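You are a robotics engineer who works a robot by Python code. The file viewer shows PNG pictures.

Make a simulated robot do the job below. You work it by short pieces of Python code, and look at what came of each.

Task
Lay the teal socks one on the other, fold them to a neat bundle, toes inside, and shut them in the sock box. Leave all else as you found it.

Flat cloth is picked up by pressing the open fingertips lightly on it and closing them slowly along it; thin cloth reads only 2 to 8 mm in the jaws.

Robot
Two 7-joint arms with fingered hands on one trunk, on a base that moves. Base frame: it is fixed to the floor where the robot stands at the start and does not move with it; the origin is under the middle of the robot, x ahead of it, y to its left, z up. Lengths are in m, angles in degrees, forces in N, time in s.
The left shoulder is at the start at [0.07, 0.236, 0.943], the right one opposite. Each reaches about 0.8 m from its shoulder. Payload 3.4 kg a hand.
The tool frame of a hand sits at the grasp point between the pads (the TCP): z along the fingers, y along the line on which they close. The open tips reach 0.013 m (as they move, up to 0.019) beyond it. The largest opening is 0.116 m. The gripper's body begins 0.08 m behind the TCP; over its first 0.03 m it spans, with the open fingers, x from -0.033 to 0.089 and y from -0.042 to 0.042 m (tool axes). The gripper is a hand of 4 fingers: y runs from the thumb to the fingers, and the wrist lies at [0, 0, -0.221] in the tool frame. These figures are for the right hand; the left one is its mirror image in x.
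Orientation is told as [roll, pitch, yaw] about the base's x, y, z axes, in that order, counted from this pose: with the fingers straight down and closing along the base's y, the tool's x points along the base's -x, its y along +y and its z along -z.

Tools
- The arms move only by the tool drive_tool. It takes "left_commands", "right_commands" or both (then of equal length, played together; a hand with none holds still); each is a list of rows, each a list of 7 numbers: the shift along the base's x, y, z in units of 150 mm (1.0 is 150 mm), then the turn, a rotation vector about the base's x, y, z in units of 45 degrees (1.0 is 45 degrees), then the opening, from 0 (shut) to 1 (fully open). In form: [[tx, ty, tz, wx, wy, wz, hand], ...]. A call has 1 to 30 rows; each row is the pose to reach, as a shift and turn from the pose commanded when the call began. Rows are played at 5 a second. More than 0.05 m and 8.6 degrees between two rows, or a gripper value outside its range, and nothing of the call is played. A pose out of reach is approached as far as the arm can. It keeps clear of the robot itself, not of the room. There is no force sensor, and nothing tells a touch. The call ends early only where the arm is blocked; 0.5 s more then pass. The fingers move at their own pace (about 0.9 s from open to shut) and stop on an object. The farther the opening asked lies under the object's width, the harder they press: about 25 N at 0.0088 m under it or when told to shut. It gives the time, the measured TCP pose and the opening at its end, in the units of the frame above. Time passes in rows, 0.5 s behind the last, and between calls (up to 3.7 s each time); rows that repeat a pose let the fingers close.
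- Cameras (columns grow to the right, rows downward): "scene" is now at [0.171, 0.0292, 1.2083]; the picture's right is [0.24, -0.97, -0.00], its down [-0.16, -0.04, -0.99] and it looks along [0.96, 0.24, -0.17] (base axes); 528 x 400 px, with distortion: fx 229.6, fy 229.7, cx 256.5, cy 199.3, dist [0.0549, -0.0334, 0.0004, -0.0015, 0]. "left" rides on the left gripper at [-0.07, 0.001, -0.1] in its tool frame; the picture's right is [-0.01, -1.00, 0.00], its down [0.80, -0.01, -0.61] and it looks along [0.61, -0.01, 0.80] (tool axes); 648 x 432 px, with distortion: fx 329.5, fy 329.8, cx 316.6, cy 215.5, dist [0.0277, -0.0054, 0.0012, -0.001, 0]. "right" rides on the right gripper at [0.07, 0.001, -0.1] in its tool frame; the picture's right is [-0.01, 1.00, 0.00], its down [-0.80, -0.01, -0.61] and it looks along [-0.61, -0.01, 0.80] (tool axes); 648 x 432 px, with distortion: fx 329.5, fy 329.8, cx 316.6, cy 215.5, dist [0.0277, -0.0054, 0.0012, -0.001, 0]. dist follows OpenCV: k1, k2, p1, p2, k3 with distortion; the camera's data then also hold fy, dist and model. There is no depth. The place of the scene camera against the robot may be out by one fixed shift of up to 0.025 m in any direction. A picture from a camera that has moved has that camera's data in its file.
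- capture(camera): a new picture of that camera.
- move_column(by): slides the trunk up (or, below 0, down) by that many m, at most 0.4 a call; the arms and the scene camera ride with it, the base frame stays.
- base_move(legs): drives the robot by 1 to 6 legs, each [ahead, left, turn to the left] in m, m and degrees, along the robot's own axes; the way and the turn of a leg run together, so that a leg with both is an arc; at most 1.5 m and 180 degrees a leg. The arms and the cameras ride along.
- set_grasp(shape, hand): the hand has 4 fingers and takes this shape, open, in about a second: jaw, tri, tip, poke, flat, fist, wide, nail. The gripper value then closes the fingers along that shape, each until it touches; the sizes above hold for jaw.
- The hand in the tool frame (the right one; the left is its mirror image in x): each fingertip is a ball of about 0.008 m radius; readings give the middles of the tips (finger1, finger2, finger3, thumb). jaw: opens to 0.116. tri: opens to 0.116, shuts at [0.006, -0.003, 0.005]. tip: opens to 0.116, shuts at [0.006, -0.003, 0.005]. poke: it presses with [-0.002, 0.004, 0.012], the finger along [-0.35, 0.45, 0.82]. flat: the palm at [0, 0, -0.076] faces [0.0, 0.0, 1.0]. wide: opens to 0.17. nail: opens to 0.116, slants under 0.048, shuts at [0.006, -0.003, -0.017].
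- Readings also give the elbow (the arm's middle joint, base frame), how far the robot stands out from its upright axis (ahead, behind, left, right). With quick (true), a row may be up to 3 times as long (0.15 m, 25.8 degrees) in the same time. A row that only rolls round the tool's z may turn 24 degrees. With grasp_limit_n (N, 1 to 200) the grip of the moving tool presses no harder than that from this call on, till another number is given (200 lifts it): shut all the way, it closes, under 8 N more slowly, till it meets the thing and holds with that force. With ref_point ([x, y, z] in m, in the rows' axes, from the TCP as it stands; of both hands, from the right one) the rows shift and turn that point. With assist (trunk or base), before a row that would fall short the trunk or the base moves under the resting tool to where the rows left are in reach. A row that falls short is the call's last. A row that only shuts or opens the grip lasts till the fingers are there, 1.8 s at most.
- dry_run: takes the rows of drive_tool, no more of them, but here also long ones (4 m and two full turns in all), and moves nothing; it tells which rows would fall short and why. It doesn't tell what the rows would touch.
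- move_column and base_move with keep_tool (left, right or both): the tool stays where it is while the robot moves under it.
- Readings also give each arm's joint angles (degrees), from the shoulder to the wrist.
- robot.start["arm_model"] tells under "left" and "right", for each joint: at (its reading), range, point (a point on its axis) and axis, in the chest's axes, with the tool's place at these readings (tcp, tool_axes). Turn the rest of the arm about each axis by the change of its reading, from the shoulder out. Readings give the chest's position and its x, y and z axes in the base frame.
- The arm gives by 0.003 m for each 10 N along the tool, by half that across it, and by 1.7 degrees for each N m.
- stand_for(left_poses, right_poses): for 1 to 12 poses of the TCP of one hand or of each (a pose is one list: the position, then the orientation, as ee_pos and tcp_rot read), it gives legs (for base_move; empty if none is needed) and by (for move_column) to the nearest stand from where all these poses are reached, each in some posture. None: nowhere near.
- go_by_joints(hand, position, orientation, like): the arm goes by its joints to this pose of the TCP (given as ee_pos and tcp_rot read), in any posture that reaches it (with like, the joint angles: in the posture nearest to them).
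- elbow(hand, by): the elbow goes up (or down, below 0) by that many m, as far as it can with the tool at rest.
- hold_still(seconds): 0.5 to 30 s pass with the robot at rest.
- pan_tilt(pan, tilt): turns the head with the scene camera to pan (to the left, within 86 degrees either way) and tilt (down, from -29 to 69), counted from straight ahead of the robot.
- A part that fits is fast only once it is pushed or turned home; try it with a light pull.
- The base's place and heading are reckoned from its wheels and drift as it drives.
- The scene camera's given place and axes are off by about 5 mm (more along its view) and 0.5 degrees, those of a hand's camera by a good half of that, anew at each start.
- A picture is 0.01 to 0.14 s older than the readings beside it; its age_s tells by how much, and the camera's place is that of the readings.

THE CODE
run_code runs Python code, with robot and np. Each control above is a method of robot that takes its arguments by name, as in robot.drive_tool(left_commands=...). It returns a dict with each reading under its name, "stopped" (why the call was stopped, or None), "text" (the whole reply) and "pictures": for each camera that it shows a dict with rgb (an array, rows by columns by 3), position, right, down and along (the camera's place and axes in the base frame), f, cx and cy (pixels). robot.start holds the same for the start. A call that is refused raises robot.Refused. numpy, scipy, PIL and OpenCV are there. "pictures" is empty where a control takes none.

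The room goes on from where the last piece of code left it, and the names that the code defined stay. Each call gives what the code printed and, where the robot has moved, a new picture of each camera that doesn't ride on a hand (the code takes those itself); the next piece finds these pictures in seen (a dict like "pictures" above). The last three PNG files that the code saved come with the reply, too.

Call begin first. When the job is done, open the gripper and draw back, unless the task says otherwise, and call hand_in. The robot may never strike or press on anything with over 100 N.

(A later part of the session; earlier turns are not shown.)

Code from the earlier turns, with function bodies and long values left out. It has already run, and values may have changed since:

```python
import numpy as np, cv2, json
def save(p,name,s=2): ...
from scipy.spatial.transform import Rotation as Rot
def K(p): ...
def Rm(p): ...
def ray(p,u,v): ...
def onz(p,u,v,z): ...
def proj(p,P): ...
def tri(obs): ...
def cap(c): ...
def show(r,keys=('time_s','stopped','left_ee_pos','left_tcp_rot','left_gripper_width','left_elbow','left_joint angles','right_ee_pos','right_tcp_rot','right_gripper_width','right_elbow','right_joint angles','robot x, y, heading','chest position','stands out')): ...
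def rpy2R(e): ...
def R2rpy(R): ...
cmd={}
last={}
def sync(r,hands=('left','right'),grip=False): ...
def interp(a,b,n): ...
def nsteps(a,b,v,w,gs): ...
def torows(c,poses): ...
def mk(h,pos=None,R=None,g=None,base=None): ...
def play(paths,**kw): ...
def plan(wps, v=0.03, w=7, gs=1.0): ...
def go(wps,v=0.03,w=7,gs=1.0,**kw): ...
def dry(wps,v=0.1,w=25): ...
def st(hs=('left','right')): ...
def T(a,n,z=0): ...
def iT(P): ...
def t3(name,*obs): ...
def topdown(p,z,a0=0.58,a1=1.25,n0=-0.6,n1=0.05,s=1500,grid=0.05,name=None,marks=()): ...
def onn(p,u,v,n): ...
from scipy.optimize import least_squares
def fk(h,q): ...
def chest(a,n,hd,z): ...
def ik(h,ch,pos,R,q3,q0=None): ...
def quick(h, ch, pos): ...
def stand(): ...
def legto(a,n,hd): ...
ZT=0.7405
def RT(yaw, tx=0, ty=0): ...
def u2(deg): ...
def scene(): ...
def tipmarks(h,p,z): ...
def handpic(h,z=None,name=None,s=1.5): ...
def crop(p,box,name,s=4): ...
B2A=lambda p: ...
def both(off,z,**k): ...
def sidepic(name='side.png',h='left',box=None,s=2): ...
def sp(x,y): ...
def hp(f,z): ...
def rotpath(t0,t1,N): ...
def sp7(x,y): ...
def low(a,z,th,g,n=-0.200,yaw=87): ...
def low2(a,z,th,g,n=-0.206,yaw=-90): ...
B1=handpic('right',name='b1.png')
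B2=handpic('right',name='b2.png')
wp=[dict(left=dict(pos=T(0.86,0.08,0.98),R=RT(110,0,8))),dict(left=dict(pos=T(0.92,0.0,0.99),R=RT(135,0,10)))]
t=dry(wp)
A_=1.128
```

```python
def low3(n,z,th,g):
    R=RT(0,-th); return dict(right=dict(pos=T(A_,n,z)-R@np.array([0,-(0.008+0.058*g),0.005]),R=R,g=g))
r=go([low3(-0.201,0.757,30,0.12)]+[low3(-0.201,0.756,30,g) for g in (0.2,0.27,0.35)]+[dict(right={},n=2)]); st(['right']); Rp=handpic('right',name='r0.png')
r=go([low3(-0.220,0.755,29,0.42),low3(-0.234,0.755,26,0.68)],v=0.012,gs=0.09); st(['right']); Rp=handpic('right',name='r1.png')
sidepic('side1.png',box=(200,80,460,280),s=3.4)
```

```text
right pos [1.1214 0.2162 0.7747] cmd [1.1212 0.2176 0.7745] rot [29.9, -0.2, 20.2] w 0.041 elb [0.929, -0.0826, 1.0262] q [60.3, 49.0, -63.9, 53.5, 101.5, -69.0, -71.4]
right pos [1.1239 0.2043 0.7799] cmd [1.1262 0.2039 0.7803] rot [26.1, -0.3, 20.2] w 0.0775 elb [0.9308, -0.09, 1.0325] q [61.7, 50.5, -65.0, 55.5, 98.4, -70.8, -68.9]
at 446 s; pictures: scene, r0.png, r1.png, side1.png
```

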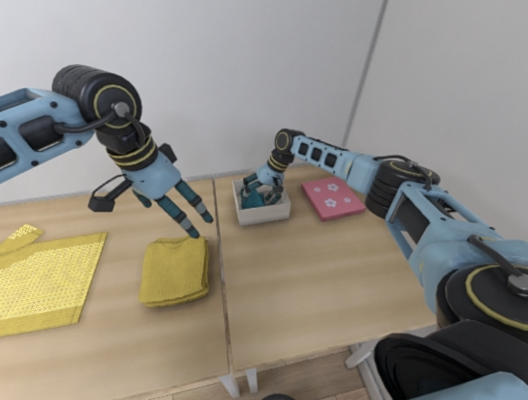

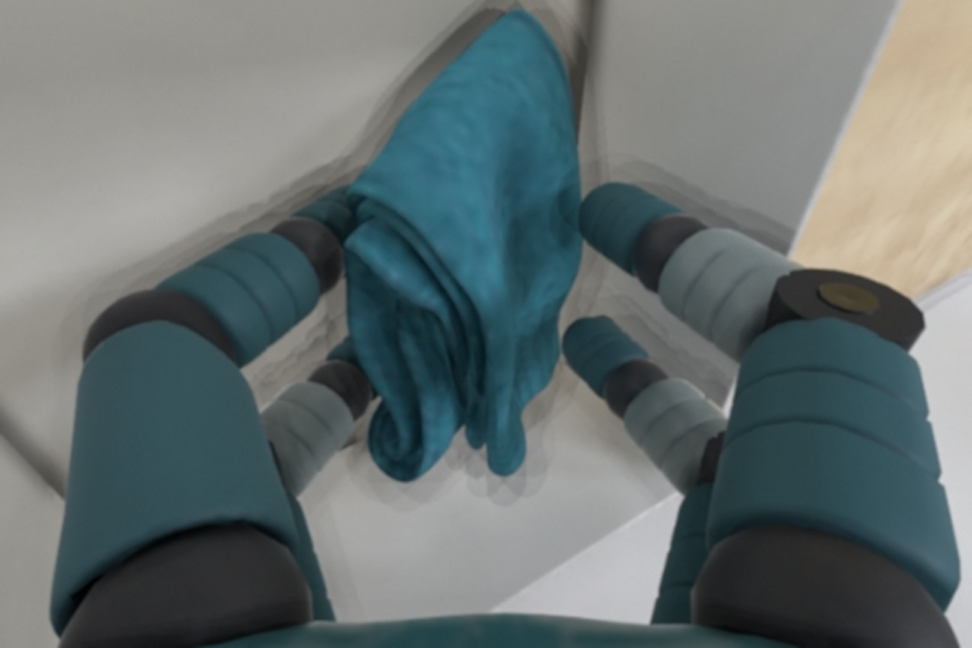

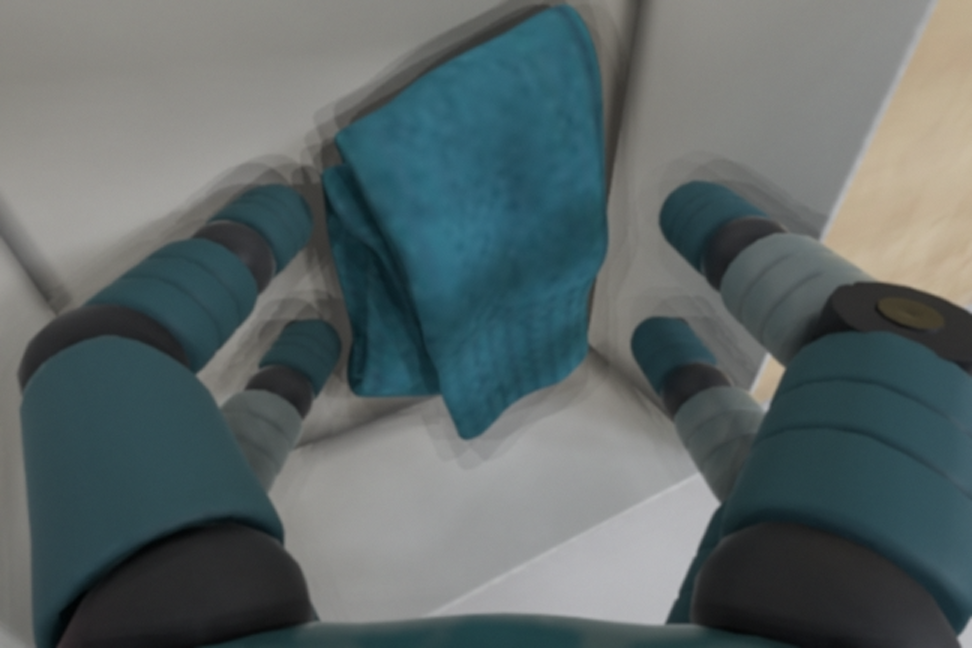

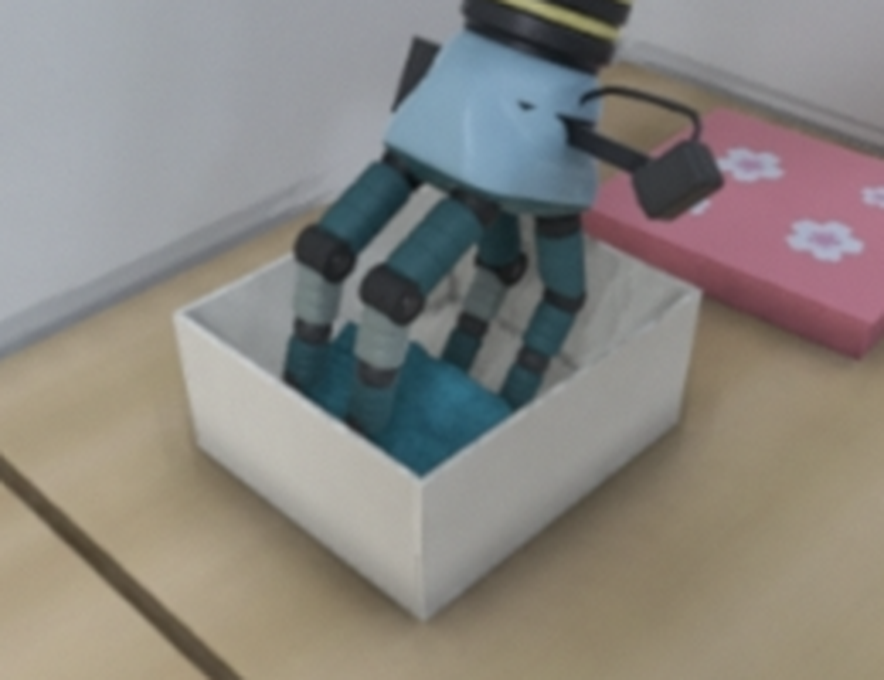

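```python
p=cmd['right'][0].copy()
r=go([dict(right=dict(pos=p+[0,0,0.10]))],v=0.012); 
r=go([dict(right=dict(pos=T(1.10,-0.204,0.90),R=RT(0,0,-15),g=1))],v=0.015); print(iT(RT(0,0,-15)[:,2])); st(['right'])
C1=handpic('right',name='r1.png')
wp=[dict(right=dict(pos=T(1.03,-0.204,0.92),R=RT(0,0,-5)))]; print(dry(wp)); r=go(wp); print(iT(last['right_elbow']))
C2=handpic('right',name='r2.png'); sidepic('side1.png',box=(200,80,460,280),s=3.4)
```

```text
[ 0.25881905  0.         -0.96592583]
right pos [1.1049 0.1843 0.9025] cmd [1.1034 0.1845 0.9   ] rot [0.1, -15.3, 20.0] w 0.1161 elb [0.9376, -0.1208, 1.0842] q [79.4, 59.6, -74.2, 90.5, 72.2, -87.4, -35.9]
every row is in reach
right fingertips at the last pose, as now bent (base frame): [[0.996, 0.216, 0.914], [1.032, 0.229, 0.917], [1.077, 0.105, 0.917], [1.042, 0.091, 0.914]]
[ 0.83087557 -0.44948334  1.0906    ]
at 451 s; pictures: scene, r1.png, r2.png, side1.png
```

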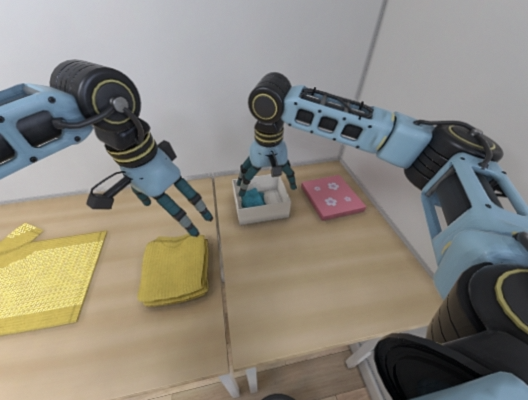

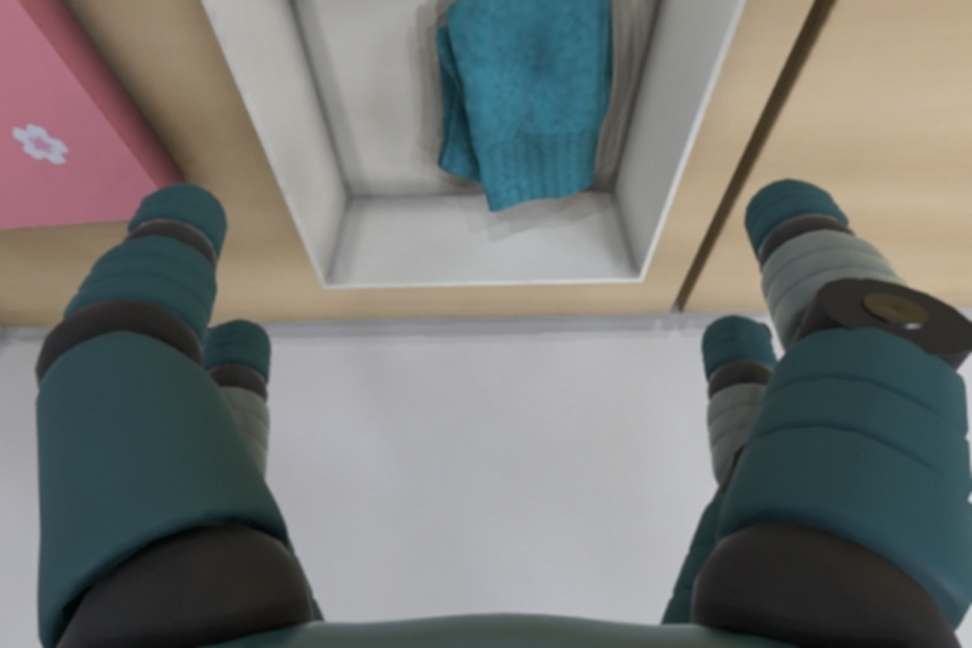

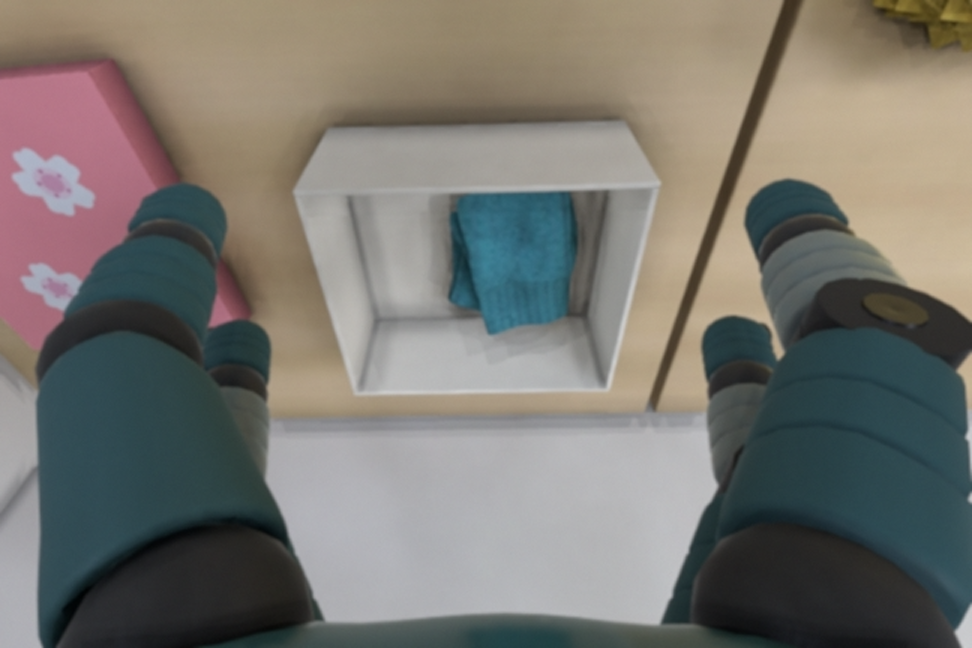

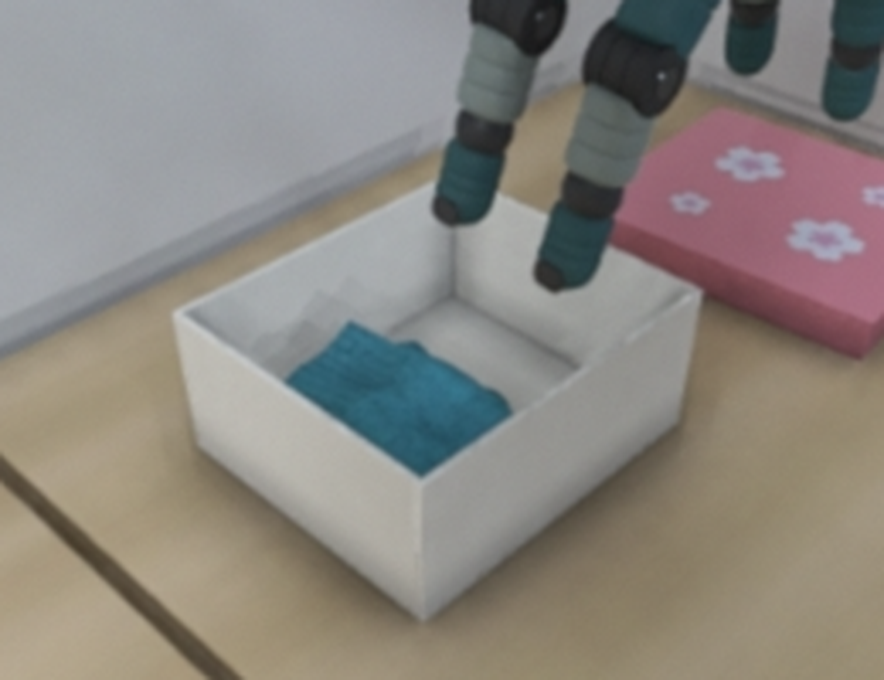

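```python
wp=[dict(right=dict(pos=T(1.10,-0.18,0.89),R=RT(45))),dict(right=dict(pos=T(1.122,-0.175,0.86),R=RT(88,0,8)))]; print(dry(wp)); r=go(wp); st(['right'])
C3=handpic('right',name='r1.png'); topdown(C3,0.765,a0=1.04,a1=1.21,n0=-0.29,n1=-0.11,s=5000,name='td.png')
r=go([dict(right=dict(pos=T(1.122,-0.235,0.845),R=RT(88,0,0)))]); C4=cap('right'); crop(C4,(200,60,450,280),'r2.png',4)
```

```text
every row is in reach
right fingertips at the last pose, as now bent (base frame): [[1.056, 0.18, 0.858], [1.045, 0.216, 0.853], [1.17, 0.257, 0.853], [1.183, 0.222, 0.858]]
right pos [1.113  0.22   0.8591] cmd [1.1142 0.2193 0.86  ] rot [0.1, 7.8, 108.3] w 0.1161 elb [0.9332, -0.0097, 1.0864] q [83.1, 36.1, -82.6, 53.6, 77.8, -94.7, -136.4]
at 456 s; pictures: scene, r1.png, td.png, r2.png
```

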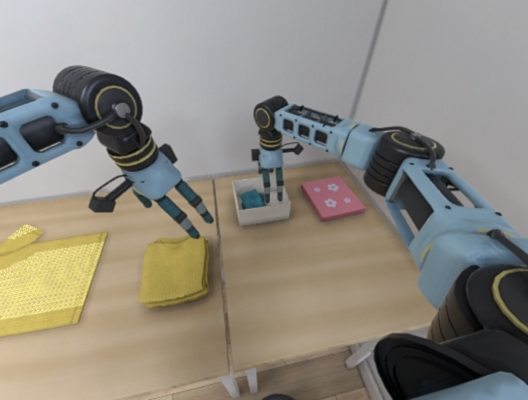

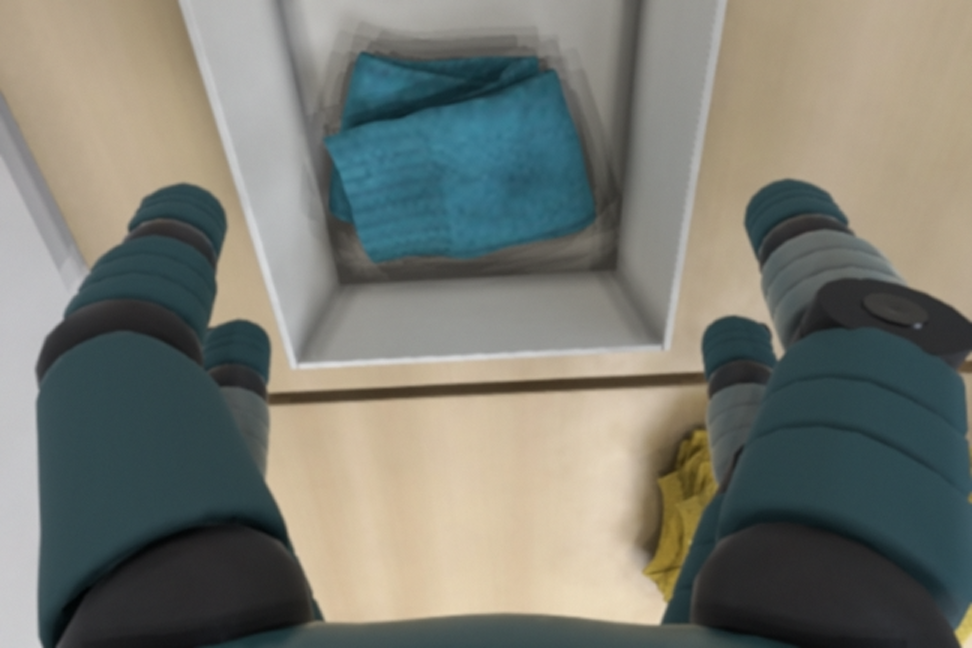

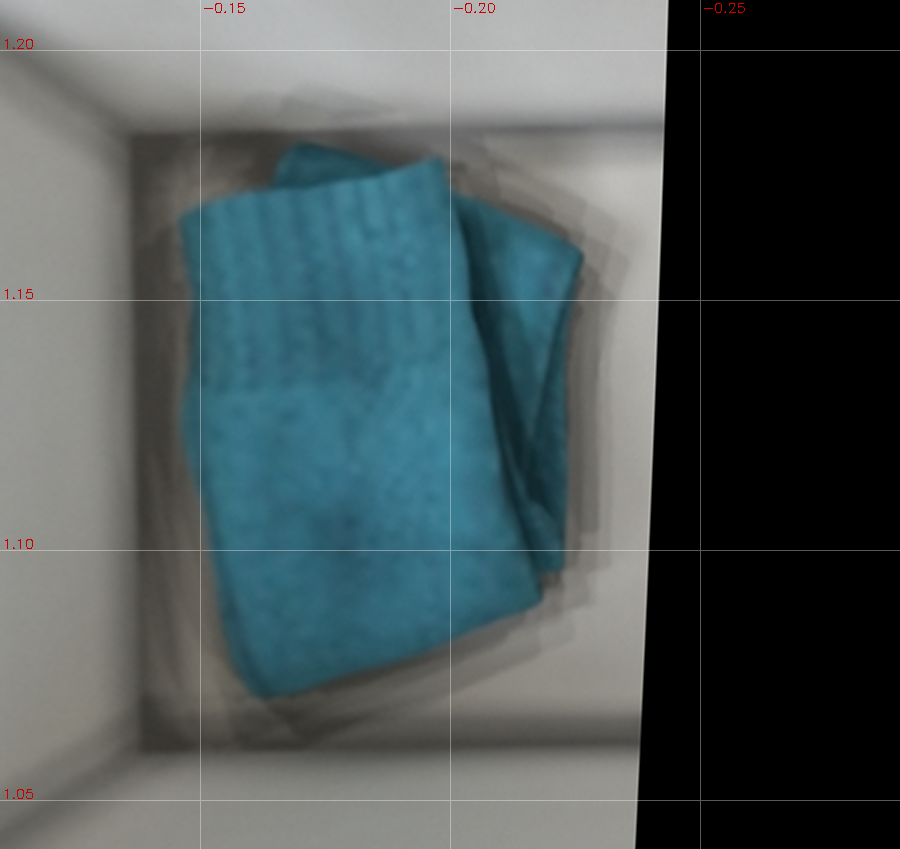

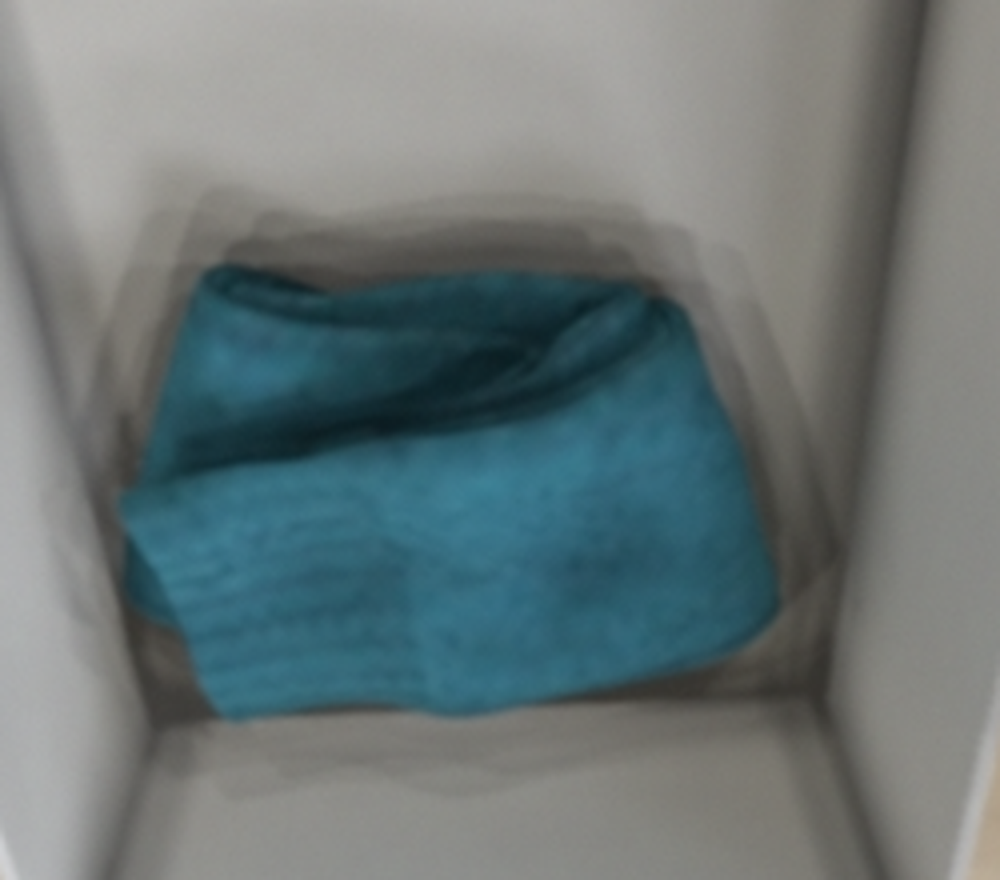

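```python
V={}
def view(nm,pos,R):
    wp=[dict(right=dict(pos=pos,R=R))]; t=dry(wp)
    if 'every row' not in t: print(nm,t); return
    r=go(wp); robot.hold_still(seconds=0.5); V[nm]=cap('right'); print(nm,iT(last['right_elbow']).round(3),r['stopped'])
view('b90',T(1.122,-0.26,0.93),RT(88))
view('b45',T(1.08,-0.23,0.93),RT(45))
view('b0',T(1.04,-0.204,0.93),RT(0))
view('b-45',T(1.08,-0.17,0.93),RT(-45))
view('b-90',T(1.122,-0.14,0.93),RT(-90))
view('b-90c',T(1.122,-0.175,0.87),RT(-90))
crop(V['b-90c'],(200,40,450,260),'r2.png',4); save(V['b-90'],'r1.png',1.5); save(V['b45'],'r0.png',1.5)
```

```text
b90 [ 0.854 -0.406  1.108] None
b45 [ 0.846 -0.425  1.103] None
b0 [ 0.841 -0.431  1.101] None
b-45 [ 0.864 -0.381  1.098] None
b-90 [ 0.874 -0.321  1.103] None
b-90c [ 0.869 -0.351  1.081] None
at 469 s; pictures: scene, r2.png, r1.png, r0.png
```

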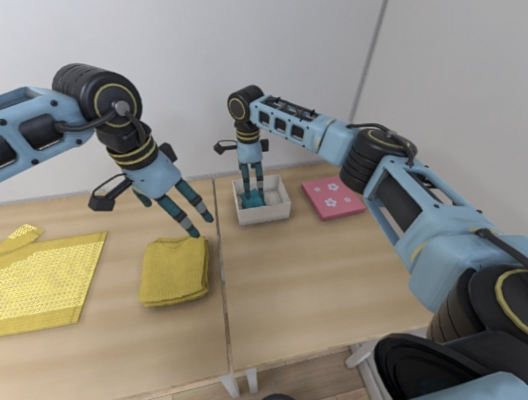

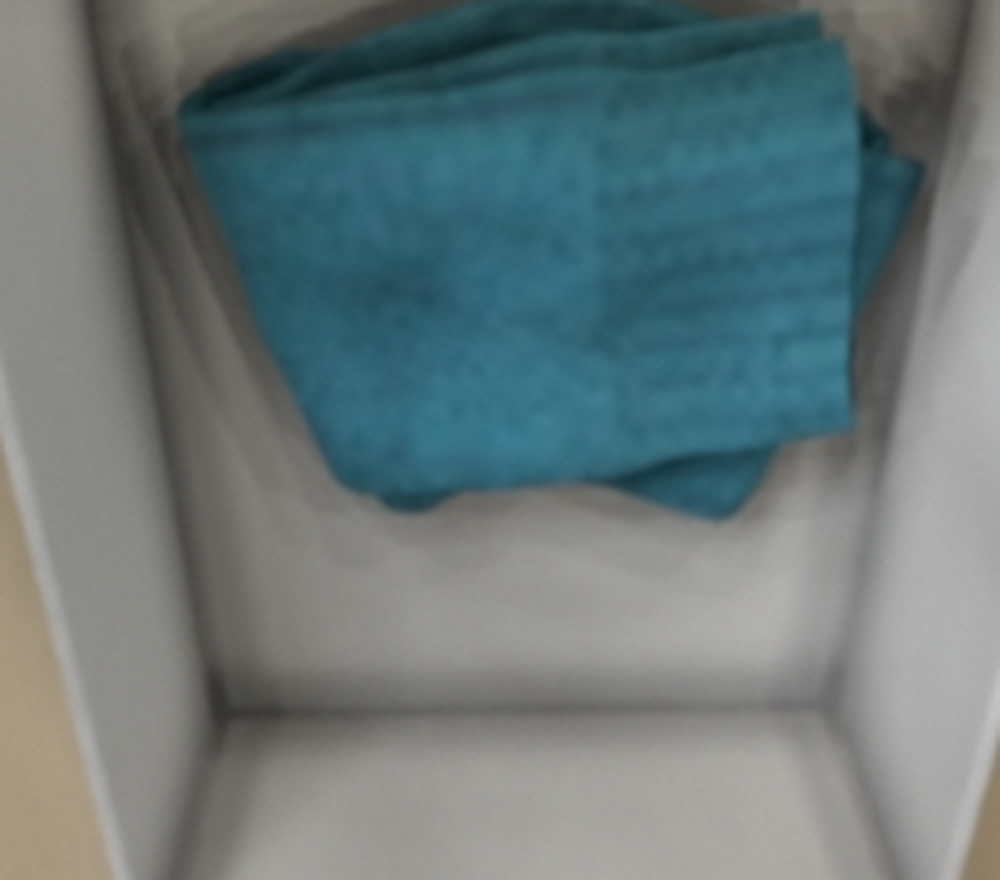

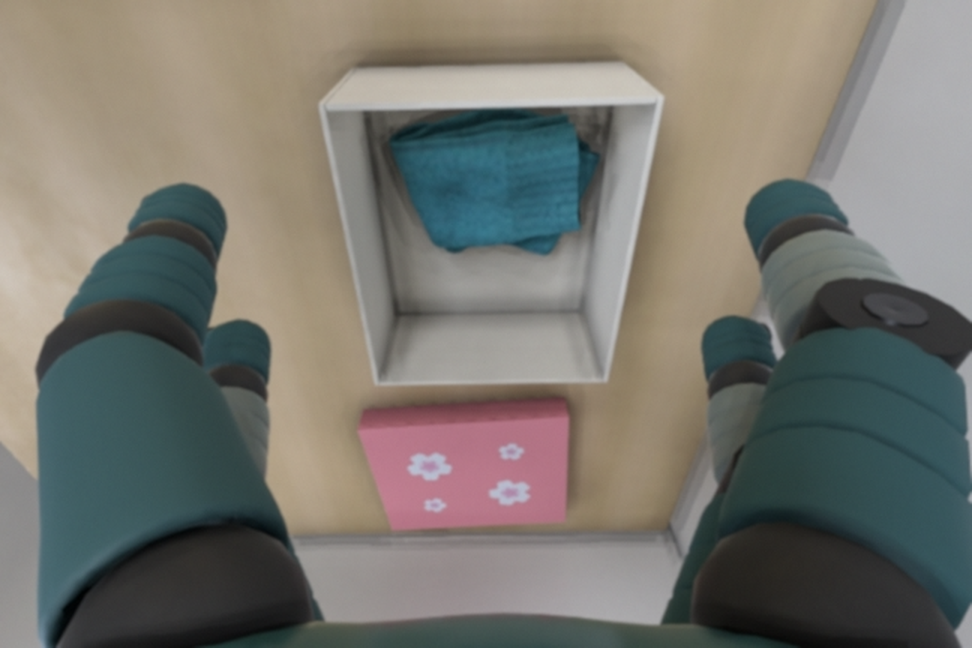

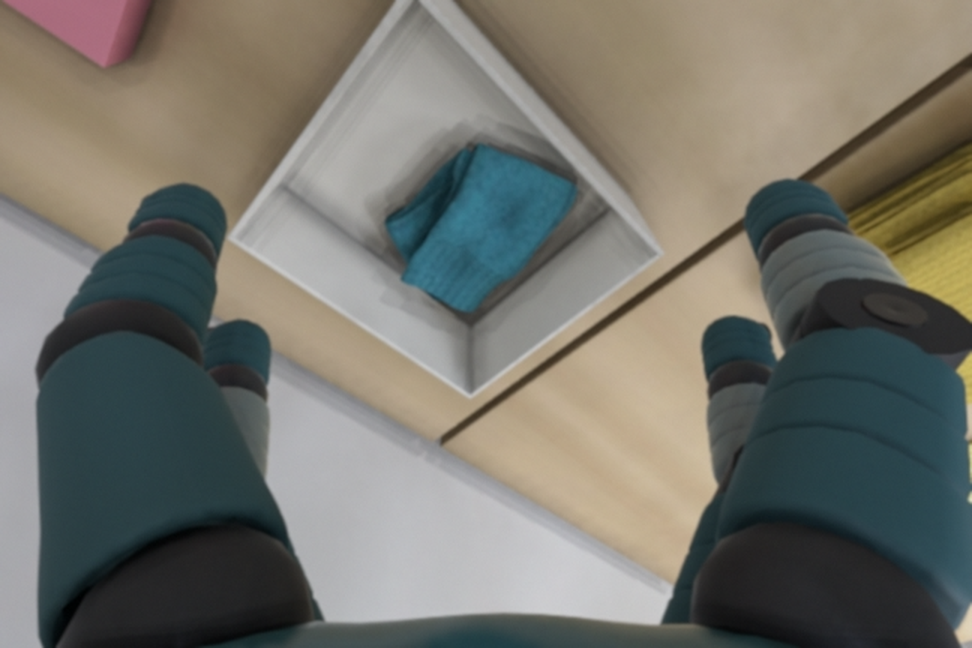

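```python
view('l-90',T(1.11,-0.36,0.90),RT(-87))
view('l-45',T(1.09,-0.40,0.90),RT(-42,0,4))
view('l0',T(1.05,-0.445,0.89),RT(3,0,12))
st(['right'])
save(V['l-90'],'r0.png',1.5); save(V['l-45'],'r1.png',1.5); save(V['l0'],'r2.png',1.5)
```

```text
l-90 [ 0.821 -0.466  1.095] None
l-45 [ 0.8   -0.486  1.097] None
l0 [ 0.792 -0.5    1.096] None
right pos [ 1.1364 -0.0587  0.8914] cmd [ 1.1389 -0.059   0.89  ] rot [0.1, 11.9, 23.3] w 0.1161 elb [0.9148, -0.1987, 1.0962] q [73.2, 76.4, -68.7, 68.8, 87.2, -104.7, -76.5]
at 476 s; pictures: scene, r0.png, r1.png, r2.png
```

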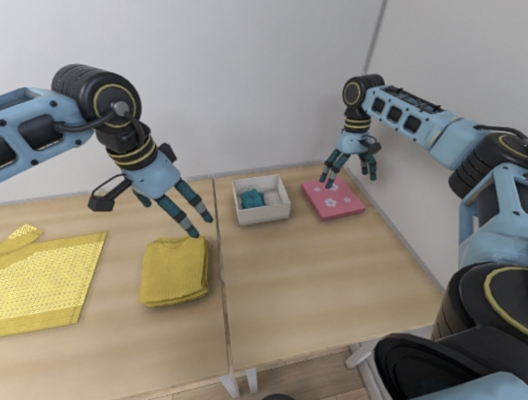

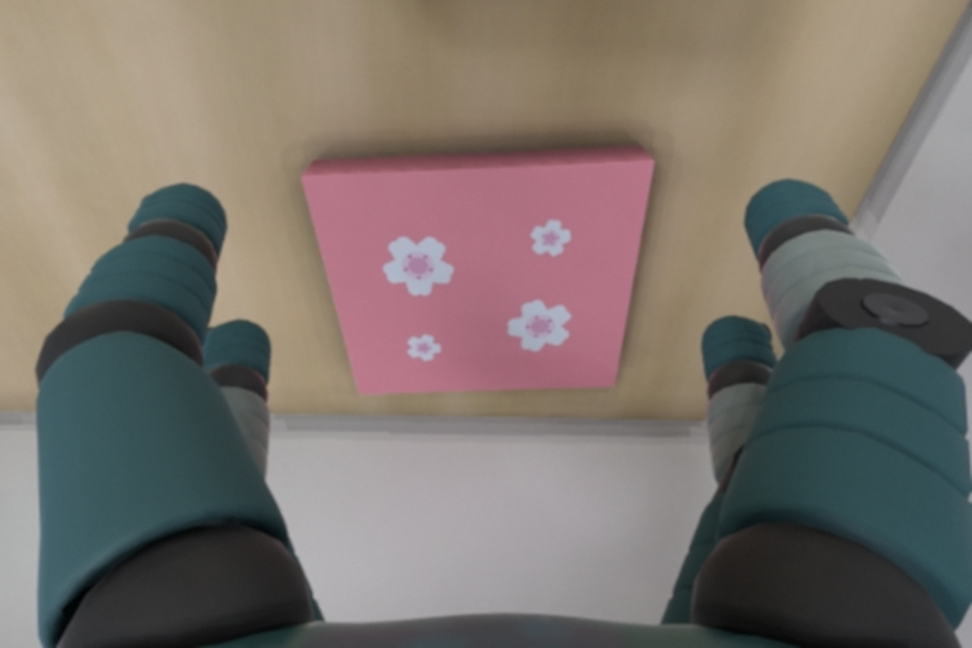

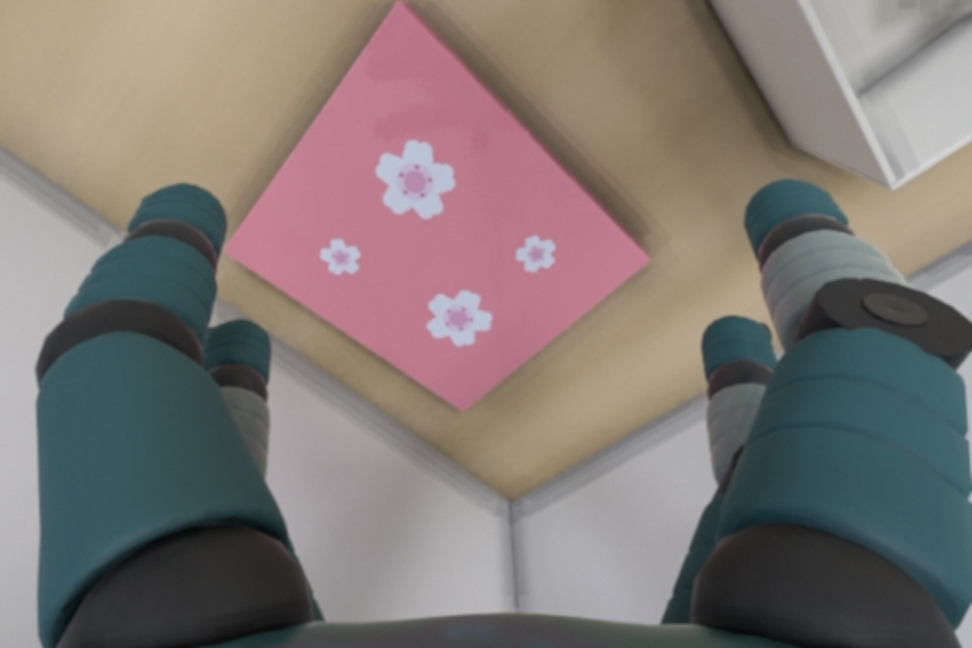

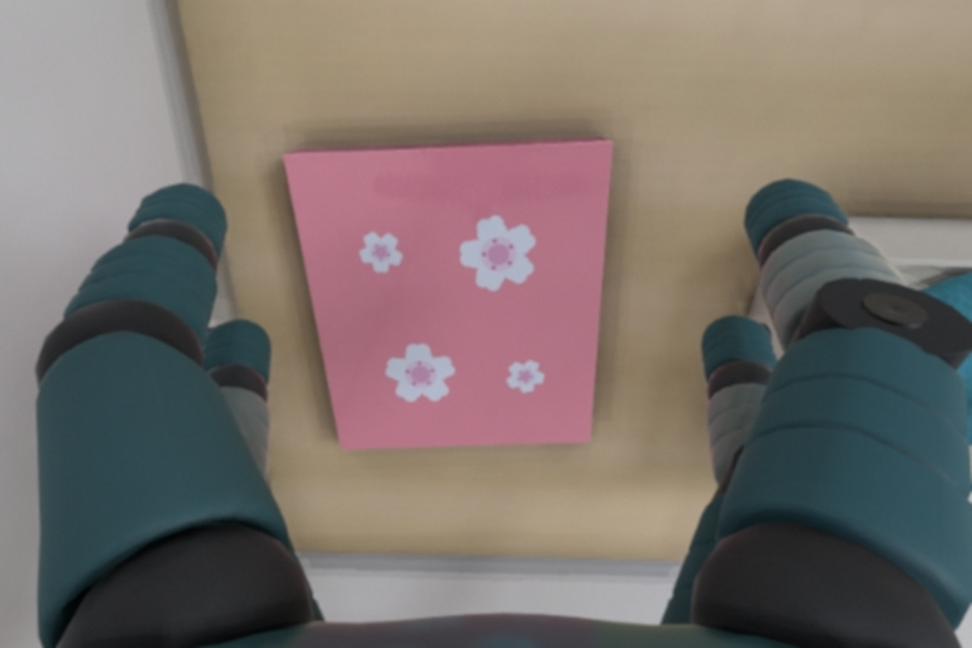

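```python
V['C1'],V['C2'],V['C3']=C1,C2,C3
obs=[('b-90','box','FL',320,103),('b-90','box','BL',664,96),('b-90','box','BR',608,381),('b-90','box','FR',376,385),('b-90','boxb','FL',352,67),('b-90','boxb','BL',624,61),
('b45','box','BR',229,238),('b45','box','BL',472,399),('b45','box','FL',663,254),
('C2','box','FL',660,184),('C2','box','FR',294,193),('C2','box','BR',355,394),('C2','box','BL',609,389),('C2','boxb','FL',624,120),('C2','boxb','FR',329,127),
('C1','box','BR',323,288),('C1','box','BL',643,281),('C3','box','BL',294,369),('C3','box','FL',669,349),('l-45','box','BR',893,190),
('l-90','lid','FL',303,178),('l-90','lid','BL',654,160),('l-90','lid','BR',613,387),('l-90','lid','FR',359,394),('l-90','lidb','FL',314,160),('l-90','lidb','BL',640,146),
('l-45','lid','FL',400,2),('l-45','lid','BL',650,260),('l-45','lid','BR',464,411),('l-45','lid','FR',224,252),
('l0','lid','FL',613,141),('l0','lid','FR',284,155),('l0','lid','BR',342,449),('l0','lid','BL',590,442),
('b-90','lid','FL',359,428),('b-90','lid','BL',569,418),('b-90','lid','BR',565,522),('b-90','lid','FR',391,530)]
SG=dict(FL=(-1,1),BL=(1,1),BR=(1,-1),FR=(-1,-1))
def corner(o,c,bottom=False):
    s=SG[c]; q=o[:2]+s[0]*o[3]/2*u2(o[2])+s[1]*o[4]/2*u2(o[2]+90); return T(*q,ZT if bottom else o[5])
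def fix(p,c,d=None):
    q=dict(p); M=Rot.from_rotvec(c[:3]).as_matrix()@Rm(p); q['right'],q['down'],q['along']=M; q['position']=p['position']+Rm(p).T@c[3:6]+(0 if d is None else d); return q
names=sorted({o[0] for o in obs})
def res(x):
    O=dict(box=x[:6],lid=x[6:12]); c=x[12:18]; D=x[18:].reshape(-1,3); out=[]
    for v,ob,cn,u,w in obs:
        out+=list(proj(fix(V[v],c,D[names.index(v)]),corner(O[ob[:3]],cn,len(ob)>3))[0]-[u/1.5-0.17,w/1.5-0.17])
    return np.r_[np.array(out)/0.6,c[:3]/0.006,c[3:]/0.003,D.ravel()/0.0008]
x0=np.r_[1.1245,-0.204,0,0.143,0.162,0.812,1.10,-0.455,4,0.168,0.148,0.765,np.zeros(6+3*len(names))]
s=least_squares(res,x0,x_scale='jac'); x=s.x; print('box',x[:6].round(4),'\nlid',x[6:12].round(4),'\ncam',np.degrees(x[12:15]).round(2),x[15:18].round(4),'rms',np.sqrt(np.mean((s.fun[:2*len(obs)]*0.6)**2)))
print(np.sqrt(np.diag(np.linalg.inv(s.jac.T@s.jac)))[:12].round(4)); print(dict(zip(names,x[18:].reshape(-1,3).round(4).tolist())))
BOX,LID,CAM=x[:6].copy(),x[6:12].copy(),x[12:18].copy()
```

```text
box [ 1.1256 -0.2044  1.3291  0.1405  0.1613  0.8127] 
lid [ 1.1141 -0.4521  5.1547  0.1693  0.1496  0.7641] 
cam [ 0.25 -0.2   0.11] [-0.0033  0.0012  0.0016] rms 0.45097031808203814
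[0.0004 0.0004 0.1695 0.0005 0.0005 0.0006 0.0006 0.0006 0.1677 0.0006
 0.0006 0.0007]
{'C1': [-0.0001, 0.0002, -0.0004], 'C2': [0.0004, 0.0005, 0.0004], 'C3': [0.0004, -0.0008, -0.0004], 'b-90': [-0.0002, -0.0007, 0.0005], 'b45': [-0.0, 0.001, 0.0007], 'l-45': [-0.0007, -0.0005, -0.0003], 'l-90': [0.0002, 0.0007, 0.0003], 'l0': [0.0001, -0.0004, -0.0006]}
at 476 s; pictures: none, as the robot has not moved
```

```python
r=go([dict(right=dict(pos=T(LID[0],LID[1],0.85),R=RT(LID[2])))]); print(iT(last['right_elbow']))
r=robot.set_grasp(shape='wide',hand='right'); cmd['right'][2]=1.0; print(r['stopped'],r['right_gripper_width'],r['right_fingertips'])
for g in (0.94,0.88,0.82,1.0):
    r=go([dict(right=dict(g=g),n=2)]); print(g,r['right_gripper_width'],r['right_fingertips'])
st(['right']); Rp=handpic('right',LID[5]-0.01)
```

```text
[ 0.80471447 -0.48071949  1.0882    ]
None 0.1681 [[0.0185, 0.0934, -0.0134], [-0.0186, 0.0922, -0.011], [-0.019, -0.0923, -0.0119], [0.0188, -0.0939, -0.0129]]
0.94 0.1572 [[0.0195, 0.089, -0.0092], [-0.0197, 0.0873, -0.0087], [-0.0193, -0.0875, -0.0082], [0.0193, -0.0857, -0.0085]]
0.88 0.1469 [[0.0191, 0.0825, -0.0052], [-0.018, 0.0826, -0.0058], [-0.0186, -0.0807, -0.0046], [0.0187, -0.0817, -0.0065]]
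0.82 0.138 [[0.0193, 0.0779, -0.0028], [-0.0191, 0.0772, -0.0018], [-0.0196, -0.0767, -0.0022], [0.0191, -0.0765, -0.0015]]
1.0 0.1682 [[0.0192, 0.0936, -0.0133], [-0.0186, 0.0942, -0.0125], [-0.0197, -0.0942, -0.0132], [0.0188, -0.0912, -0.0125]]
right pos [ 1.2002 -0.044   0.8518] cmd [ 1.2015 -0.0438  0.85  ] rot [0.0, 0.1, 25.4] w 0.1682 elb [0.9206, -0.1765, 1.0882] q [73.9, 71.8, -73.9, 59.0, 85.3, -87.9, -84.0]
at 483 s; pictures: scene, right.png
```

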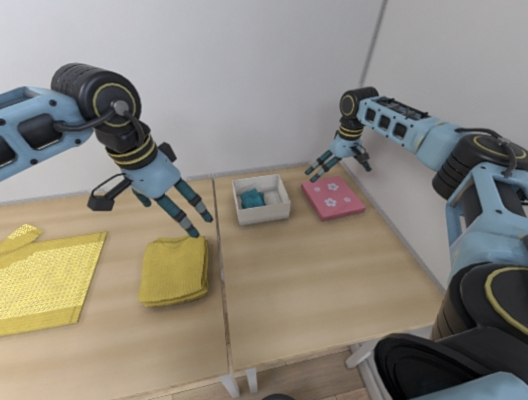

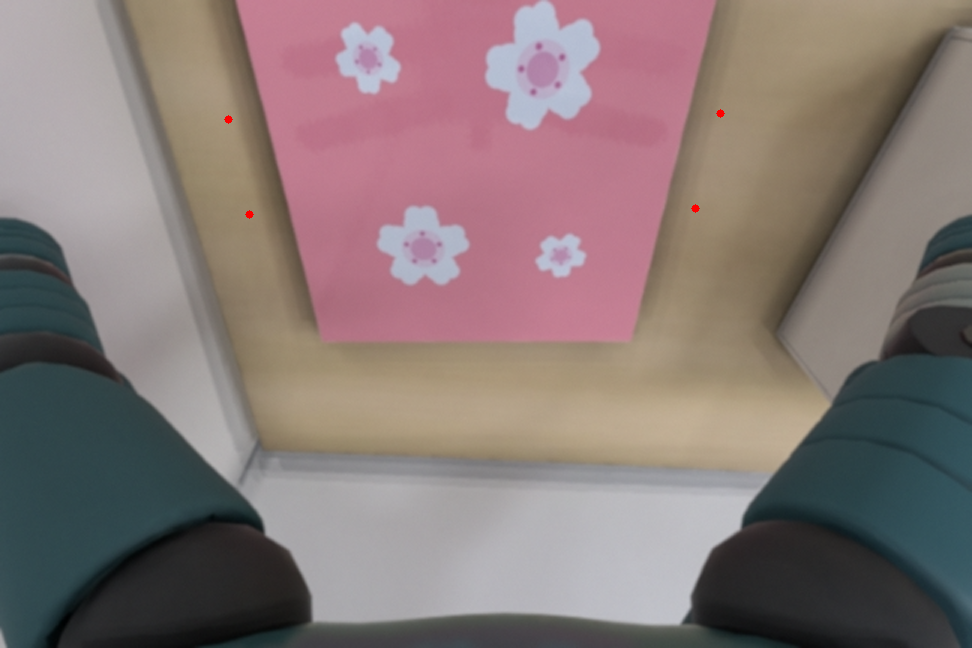

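```python
tgt=T(LID[0],LID[1],0.750)
r=go([dict(right=dict(pos=tgt+[0,0,0.025]))],v=0.015); r=go([dict(right=dict(pos=tgt))],v=0.005); st(['right']); print(iT(last['right_elbow']))
err=tgt-np.array(last['right_ee_pos']); err[2]=0; print(err)
r=go([dict(right=dict(pos=tgt+0.8*err),n=2)]); st(['right'])
r=go([dict(right=dict(g=0.89),n=4),dict(right=dict(g=0.80),n=5),dict(right={},n=2)],grasp_limit_n=12); st(['right']); print(r['right_fingertips'])
G0=handpic('right',name='r0.png'); sidepic('side0.png',box=(300,60,560,260),s=3.4)
r=go([dict(right=dict(pos=cmd['right'][0]+[0,0,0.02]))],v=0.004); st(['right']); print(r['right_fingertips'])
G1=handpic('right',name='r1.png')
```

```text
right pos [ 1.1996 -0.044   0.7494] cmd [ 1.2015 -0.0438  0.75  ] rot [0.0, 0.1, 25.4] w 0.1677 elb [0.9225, -0.1558, 1.0541] q [62.1, 65.9, -74.6, 50.5, 87.8, -74.8, -87.2]
[ 0.8135797  -0.46191769  1.0541    ]
[0.00191811 0.00016526 0.        ]
right pos [ 1.2024 -0.044   0.7495] cmd [ 1.2031 -0.0437  0.75  ] rot [0.0, 0.1, 25.4] w 0.1677 elb [0.9236, -0.158, 1.0539] q [62.3, 65.2, -74.5, 49.3, 87.8, -75.0, -87.8]
right pos [ 1.2024 -0.0442  0.7499] cmd [ 1.2031 -0.0437  0.75  ] rot [0.0, 0.1, 25.4] w 0.1569 elb [0.9257, -0.1542, 1.0532] q [62.4, 65.2, -74.5, 49.2, 87.7, -75.0, -87.9]
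[[0.019, 0.0867, -0.0071], [-0.0194, 0.0873, -0.0085], [-0.0194, -0.0867, -0.0072], [0.0187, -0.0836, -0.0063]]
right pos [ 1.203  -0.0455  0.77  ] cmd [ 1.2031 -0.0437  0.77  ] rot [-0.1, 0.1, 25.4] w 0.1377 elb [0.9263, -0.1606, 1.0598] q [64.1, 66.9, -73.8, 51.5, 86.9, -77.6, -87.0]
[[0.0189, 0.0739, -0.0006], [-0.0182, 0.0749, -0.0015], [-0.0187, -0.0737, -0.0008], [0.0191, -0.0768, -0.0013]]
at 491 s; pictures: scene, r0.png, side0.png, r1.png
```

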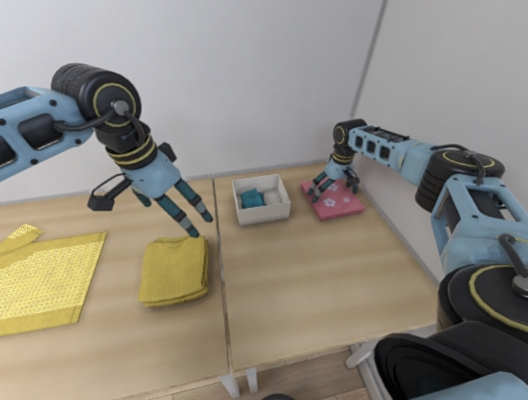

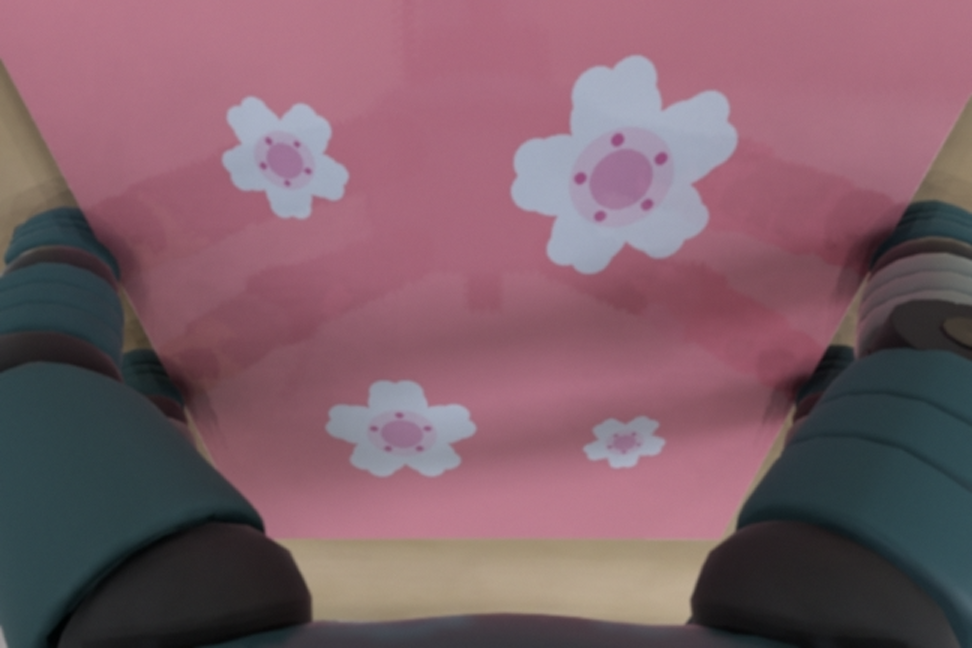

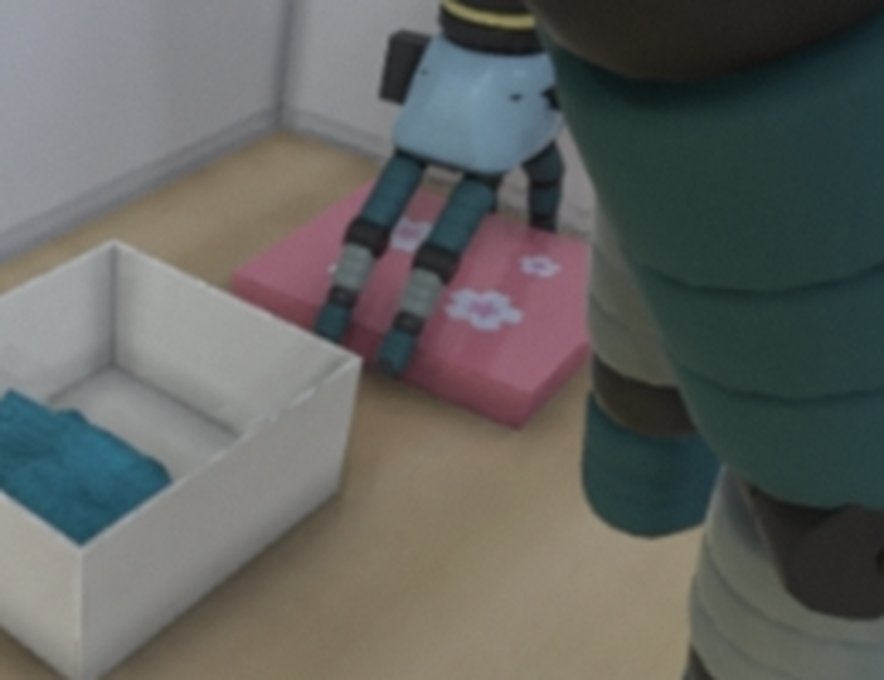

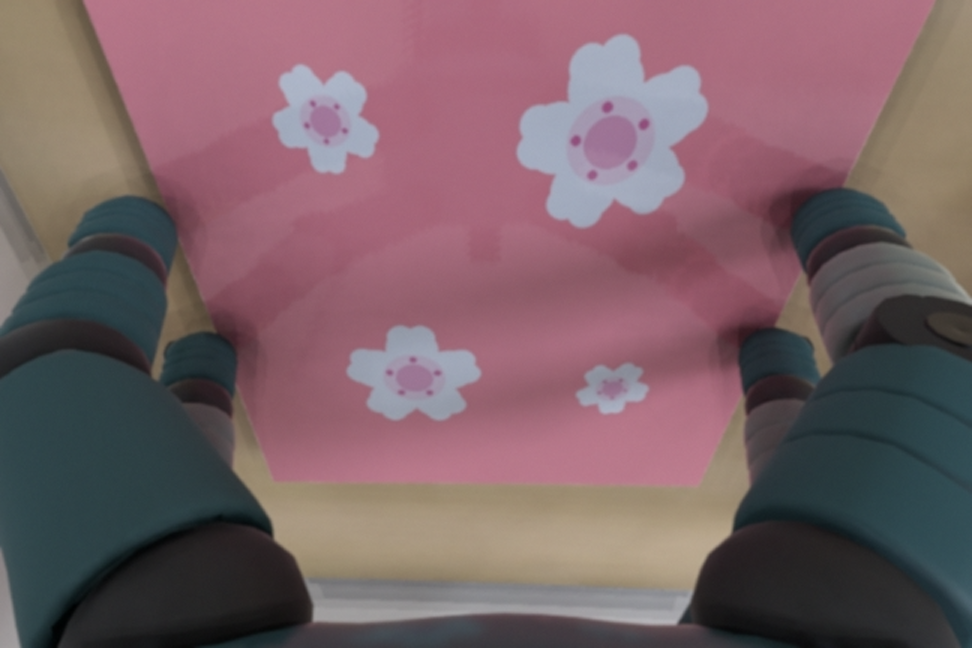

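```python
def flowers(p):
    im=p['rgb'].astype(float); m=((im[...,2]>im[...,0]-6)&(im[...,1]>0.93*im[...,0])&(im.min(2)>120)).astype(np.uint8)
    pink=((im[...,0]>im[...,1]+35)&(im[...,2]>im[...,1]+3)).astype(np.uint8)
    n,lab,stt,cen=cv2.connectedComponentsWithStats(m); out=[]
    for i in range(1,n):
        if stt[i,4]<40: continue
        c=(lab==i).astype(np.uint8); cs,_=cv2.findContours(c,cv2.RETR_EXTERNAL,cv2.CHAIN_APPROX_NONE); f=cv2.drawContours(np.zeros_like(c),cs,-1,1,-1)
        ring=cv2.dilate(f,np.ones((11,11),np.uint8))-cv2.dilate(f,np.ones((5,5),np.uint8))
        if pink[ring>0].mean()>0.85: out.append(f)
    return out
def flpos(p,z):
    q=fix(p,CAM); out=[]
    for f in flowers(p):
        cs,_=cv2.findContours(f,cv2.RETR_EXTERNAL,cv2.CHAIN_APPROX_NONE)
        P=np.array([iT(onz(q,u,v,z))[:2] for u,v in cs[0][:,0,:]]); M=cv2.moments((P*1e3).astype(np.float32)); out.append([M['m10']/M['m00']/1e3,M['m01']/M['m00']/1e3,np.sqrt(M['m00'])/1e3])
    return np.array(sorted(out,key=lambda t:(t[2]>0.025,t[0])))
for nm,p in [('l0',V['l0']),('l-45',V['l-45']),('l-90',V['l-90']),('G0',G0),('G1',G1)]: print(nm,flpos(p,LID[5]).round(4).tolist())
r=go([dict(right=dict(g=1.0),n=3)])
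def trygrip(z,F,g=0.7):
    r=go([dict(right=dict(pos=np.r_[cmd['right'][0][:2],z]))],v=0.005)
    r=go([dict(right=dict(g=g),n=8),dict(right={},n=5)],grasp_limit_n=F); print('F',F,'closed',r['right_gripper_width'],r['right_ee_pos'],np.array(r['right_fingertips'])[:,1:].tolist())
    for dz in (0.003,0.006):
        r=go([dict(right=dict(pos=np.r_[cmd['right'][0][:2],z+dz]),n=2)]); print('  lift',dz,r['right_gripper_width'],r['right_ee_pos'],flpos(cap('right'),LID[5]).round(4).tolist())
trygrip(0.747,5)
G2=handpic('right',name='r1.png'); sidepic('side0.png',box=(300,60,560,260),s=3.4)
```

```text
l0 [[1.0803, -0.4917, 0.0151], [1.1488, -0.4128, 0.0148], [1.0783, -0.4328, 0.0288], [1.1505, -0.4717, 0.0285]]
l-45 [[1.0802, -0.4916, 0.0148], [1.1486, -0.4131, 0.0149], [1.0783, -0.433, 0.029], [1.1504, -0.4719, 0.0284]]
l-90 [[1.0794, -0.4913, 0.0141], [1.1473, -0.4128, 0.0148], [1.0774, -0.4328, 0.0286], [1.1495, -0.4714, 0.028]]
G0 [[1.0787, -0.4913, 0.0164], [1.1476, -0.4118, 0.0157], [1.0767, -0.4321, 0.0303], [1.1493, -0.4711, 0.0297]]
G1 [[1.0776, -0.4896, 0.0164], [1.1475, -0.4112, 0.0157], [1.0764, -0.4304, 0.0303], [1.1484, -0.4704, 0.0297]]
F 5 closed 0.1626 [1.2014, -0.045, 0.7468] [[0.0883, -0.0076], [0.0887, -0.008], [-0.0886, -0.009], [-0.0893, -0.009]]
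  lift 0.003 0.1631 [1.2017, -0.0436, 0.7498] [[1.0786, -0.4935, 0.0165], [1.1484, -0.4146, 0.0158], [1.0771, -0.4343, 0.0304], [1.1495, -0.4739, 0.0298]]
  lift 0.006 0.158 [1.2022, -0.0452, 0.7535] [[1.08, -0.4934, 0.0166], [1.1495, -0.4135, 0.0159], [1.0781, -0.4339, 0.0305], [1.1513, -0.4733, 0.03]]
at 500 s; pictures: scene, r1.png, side0.png
```

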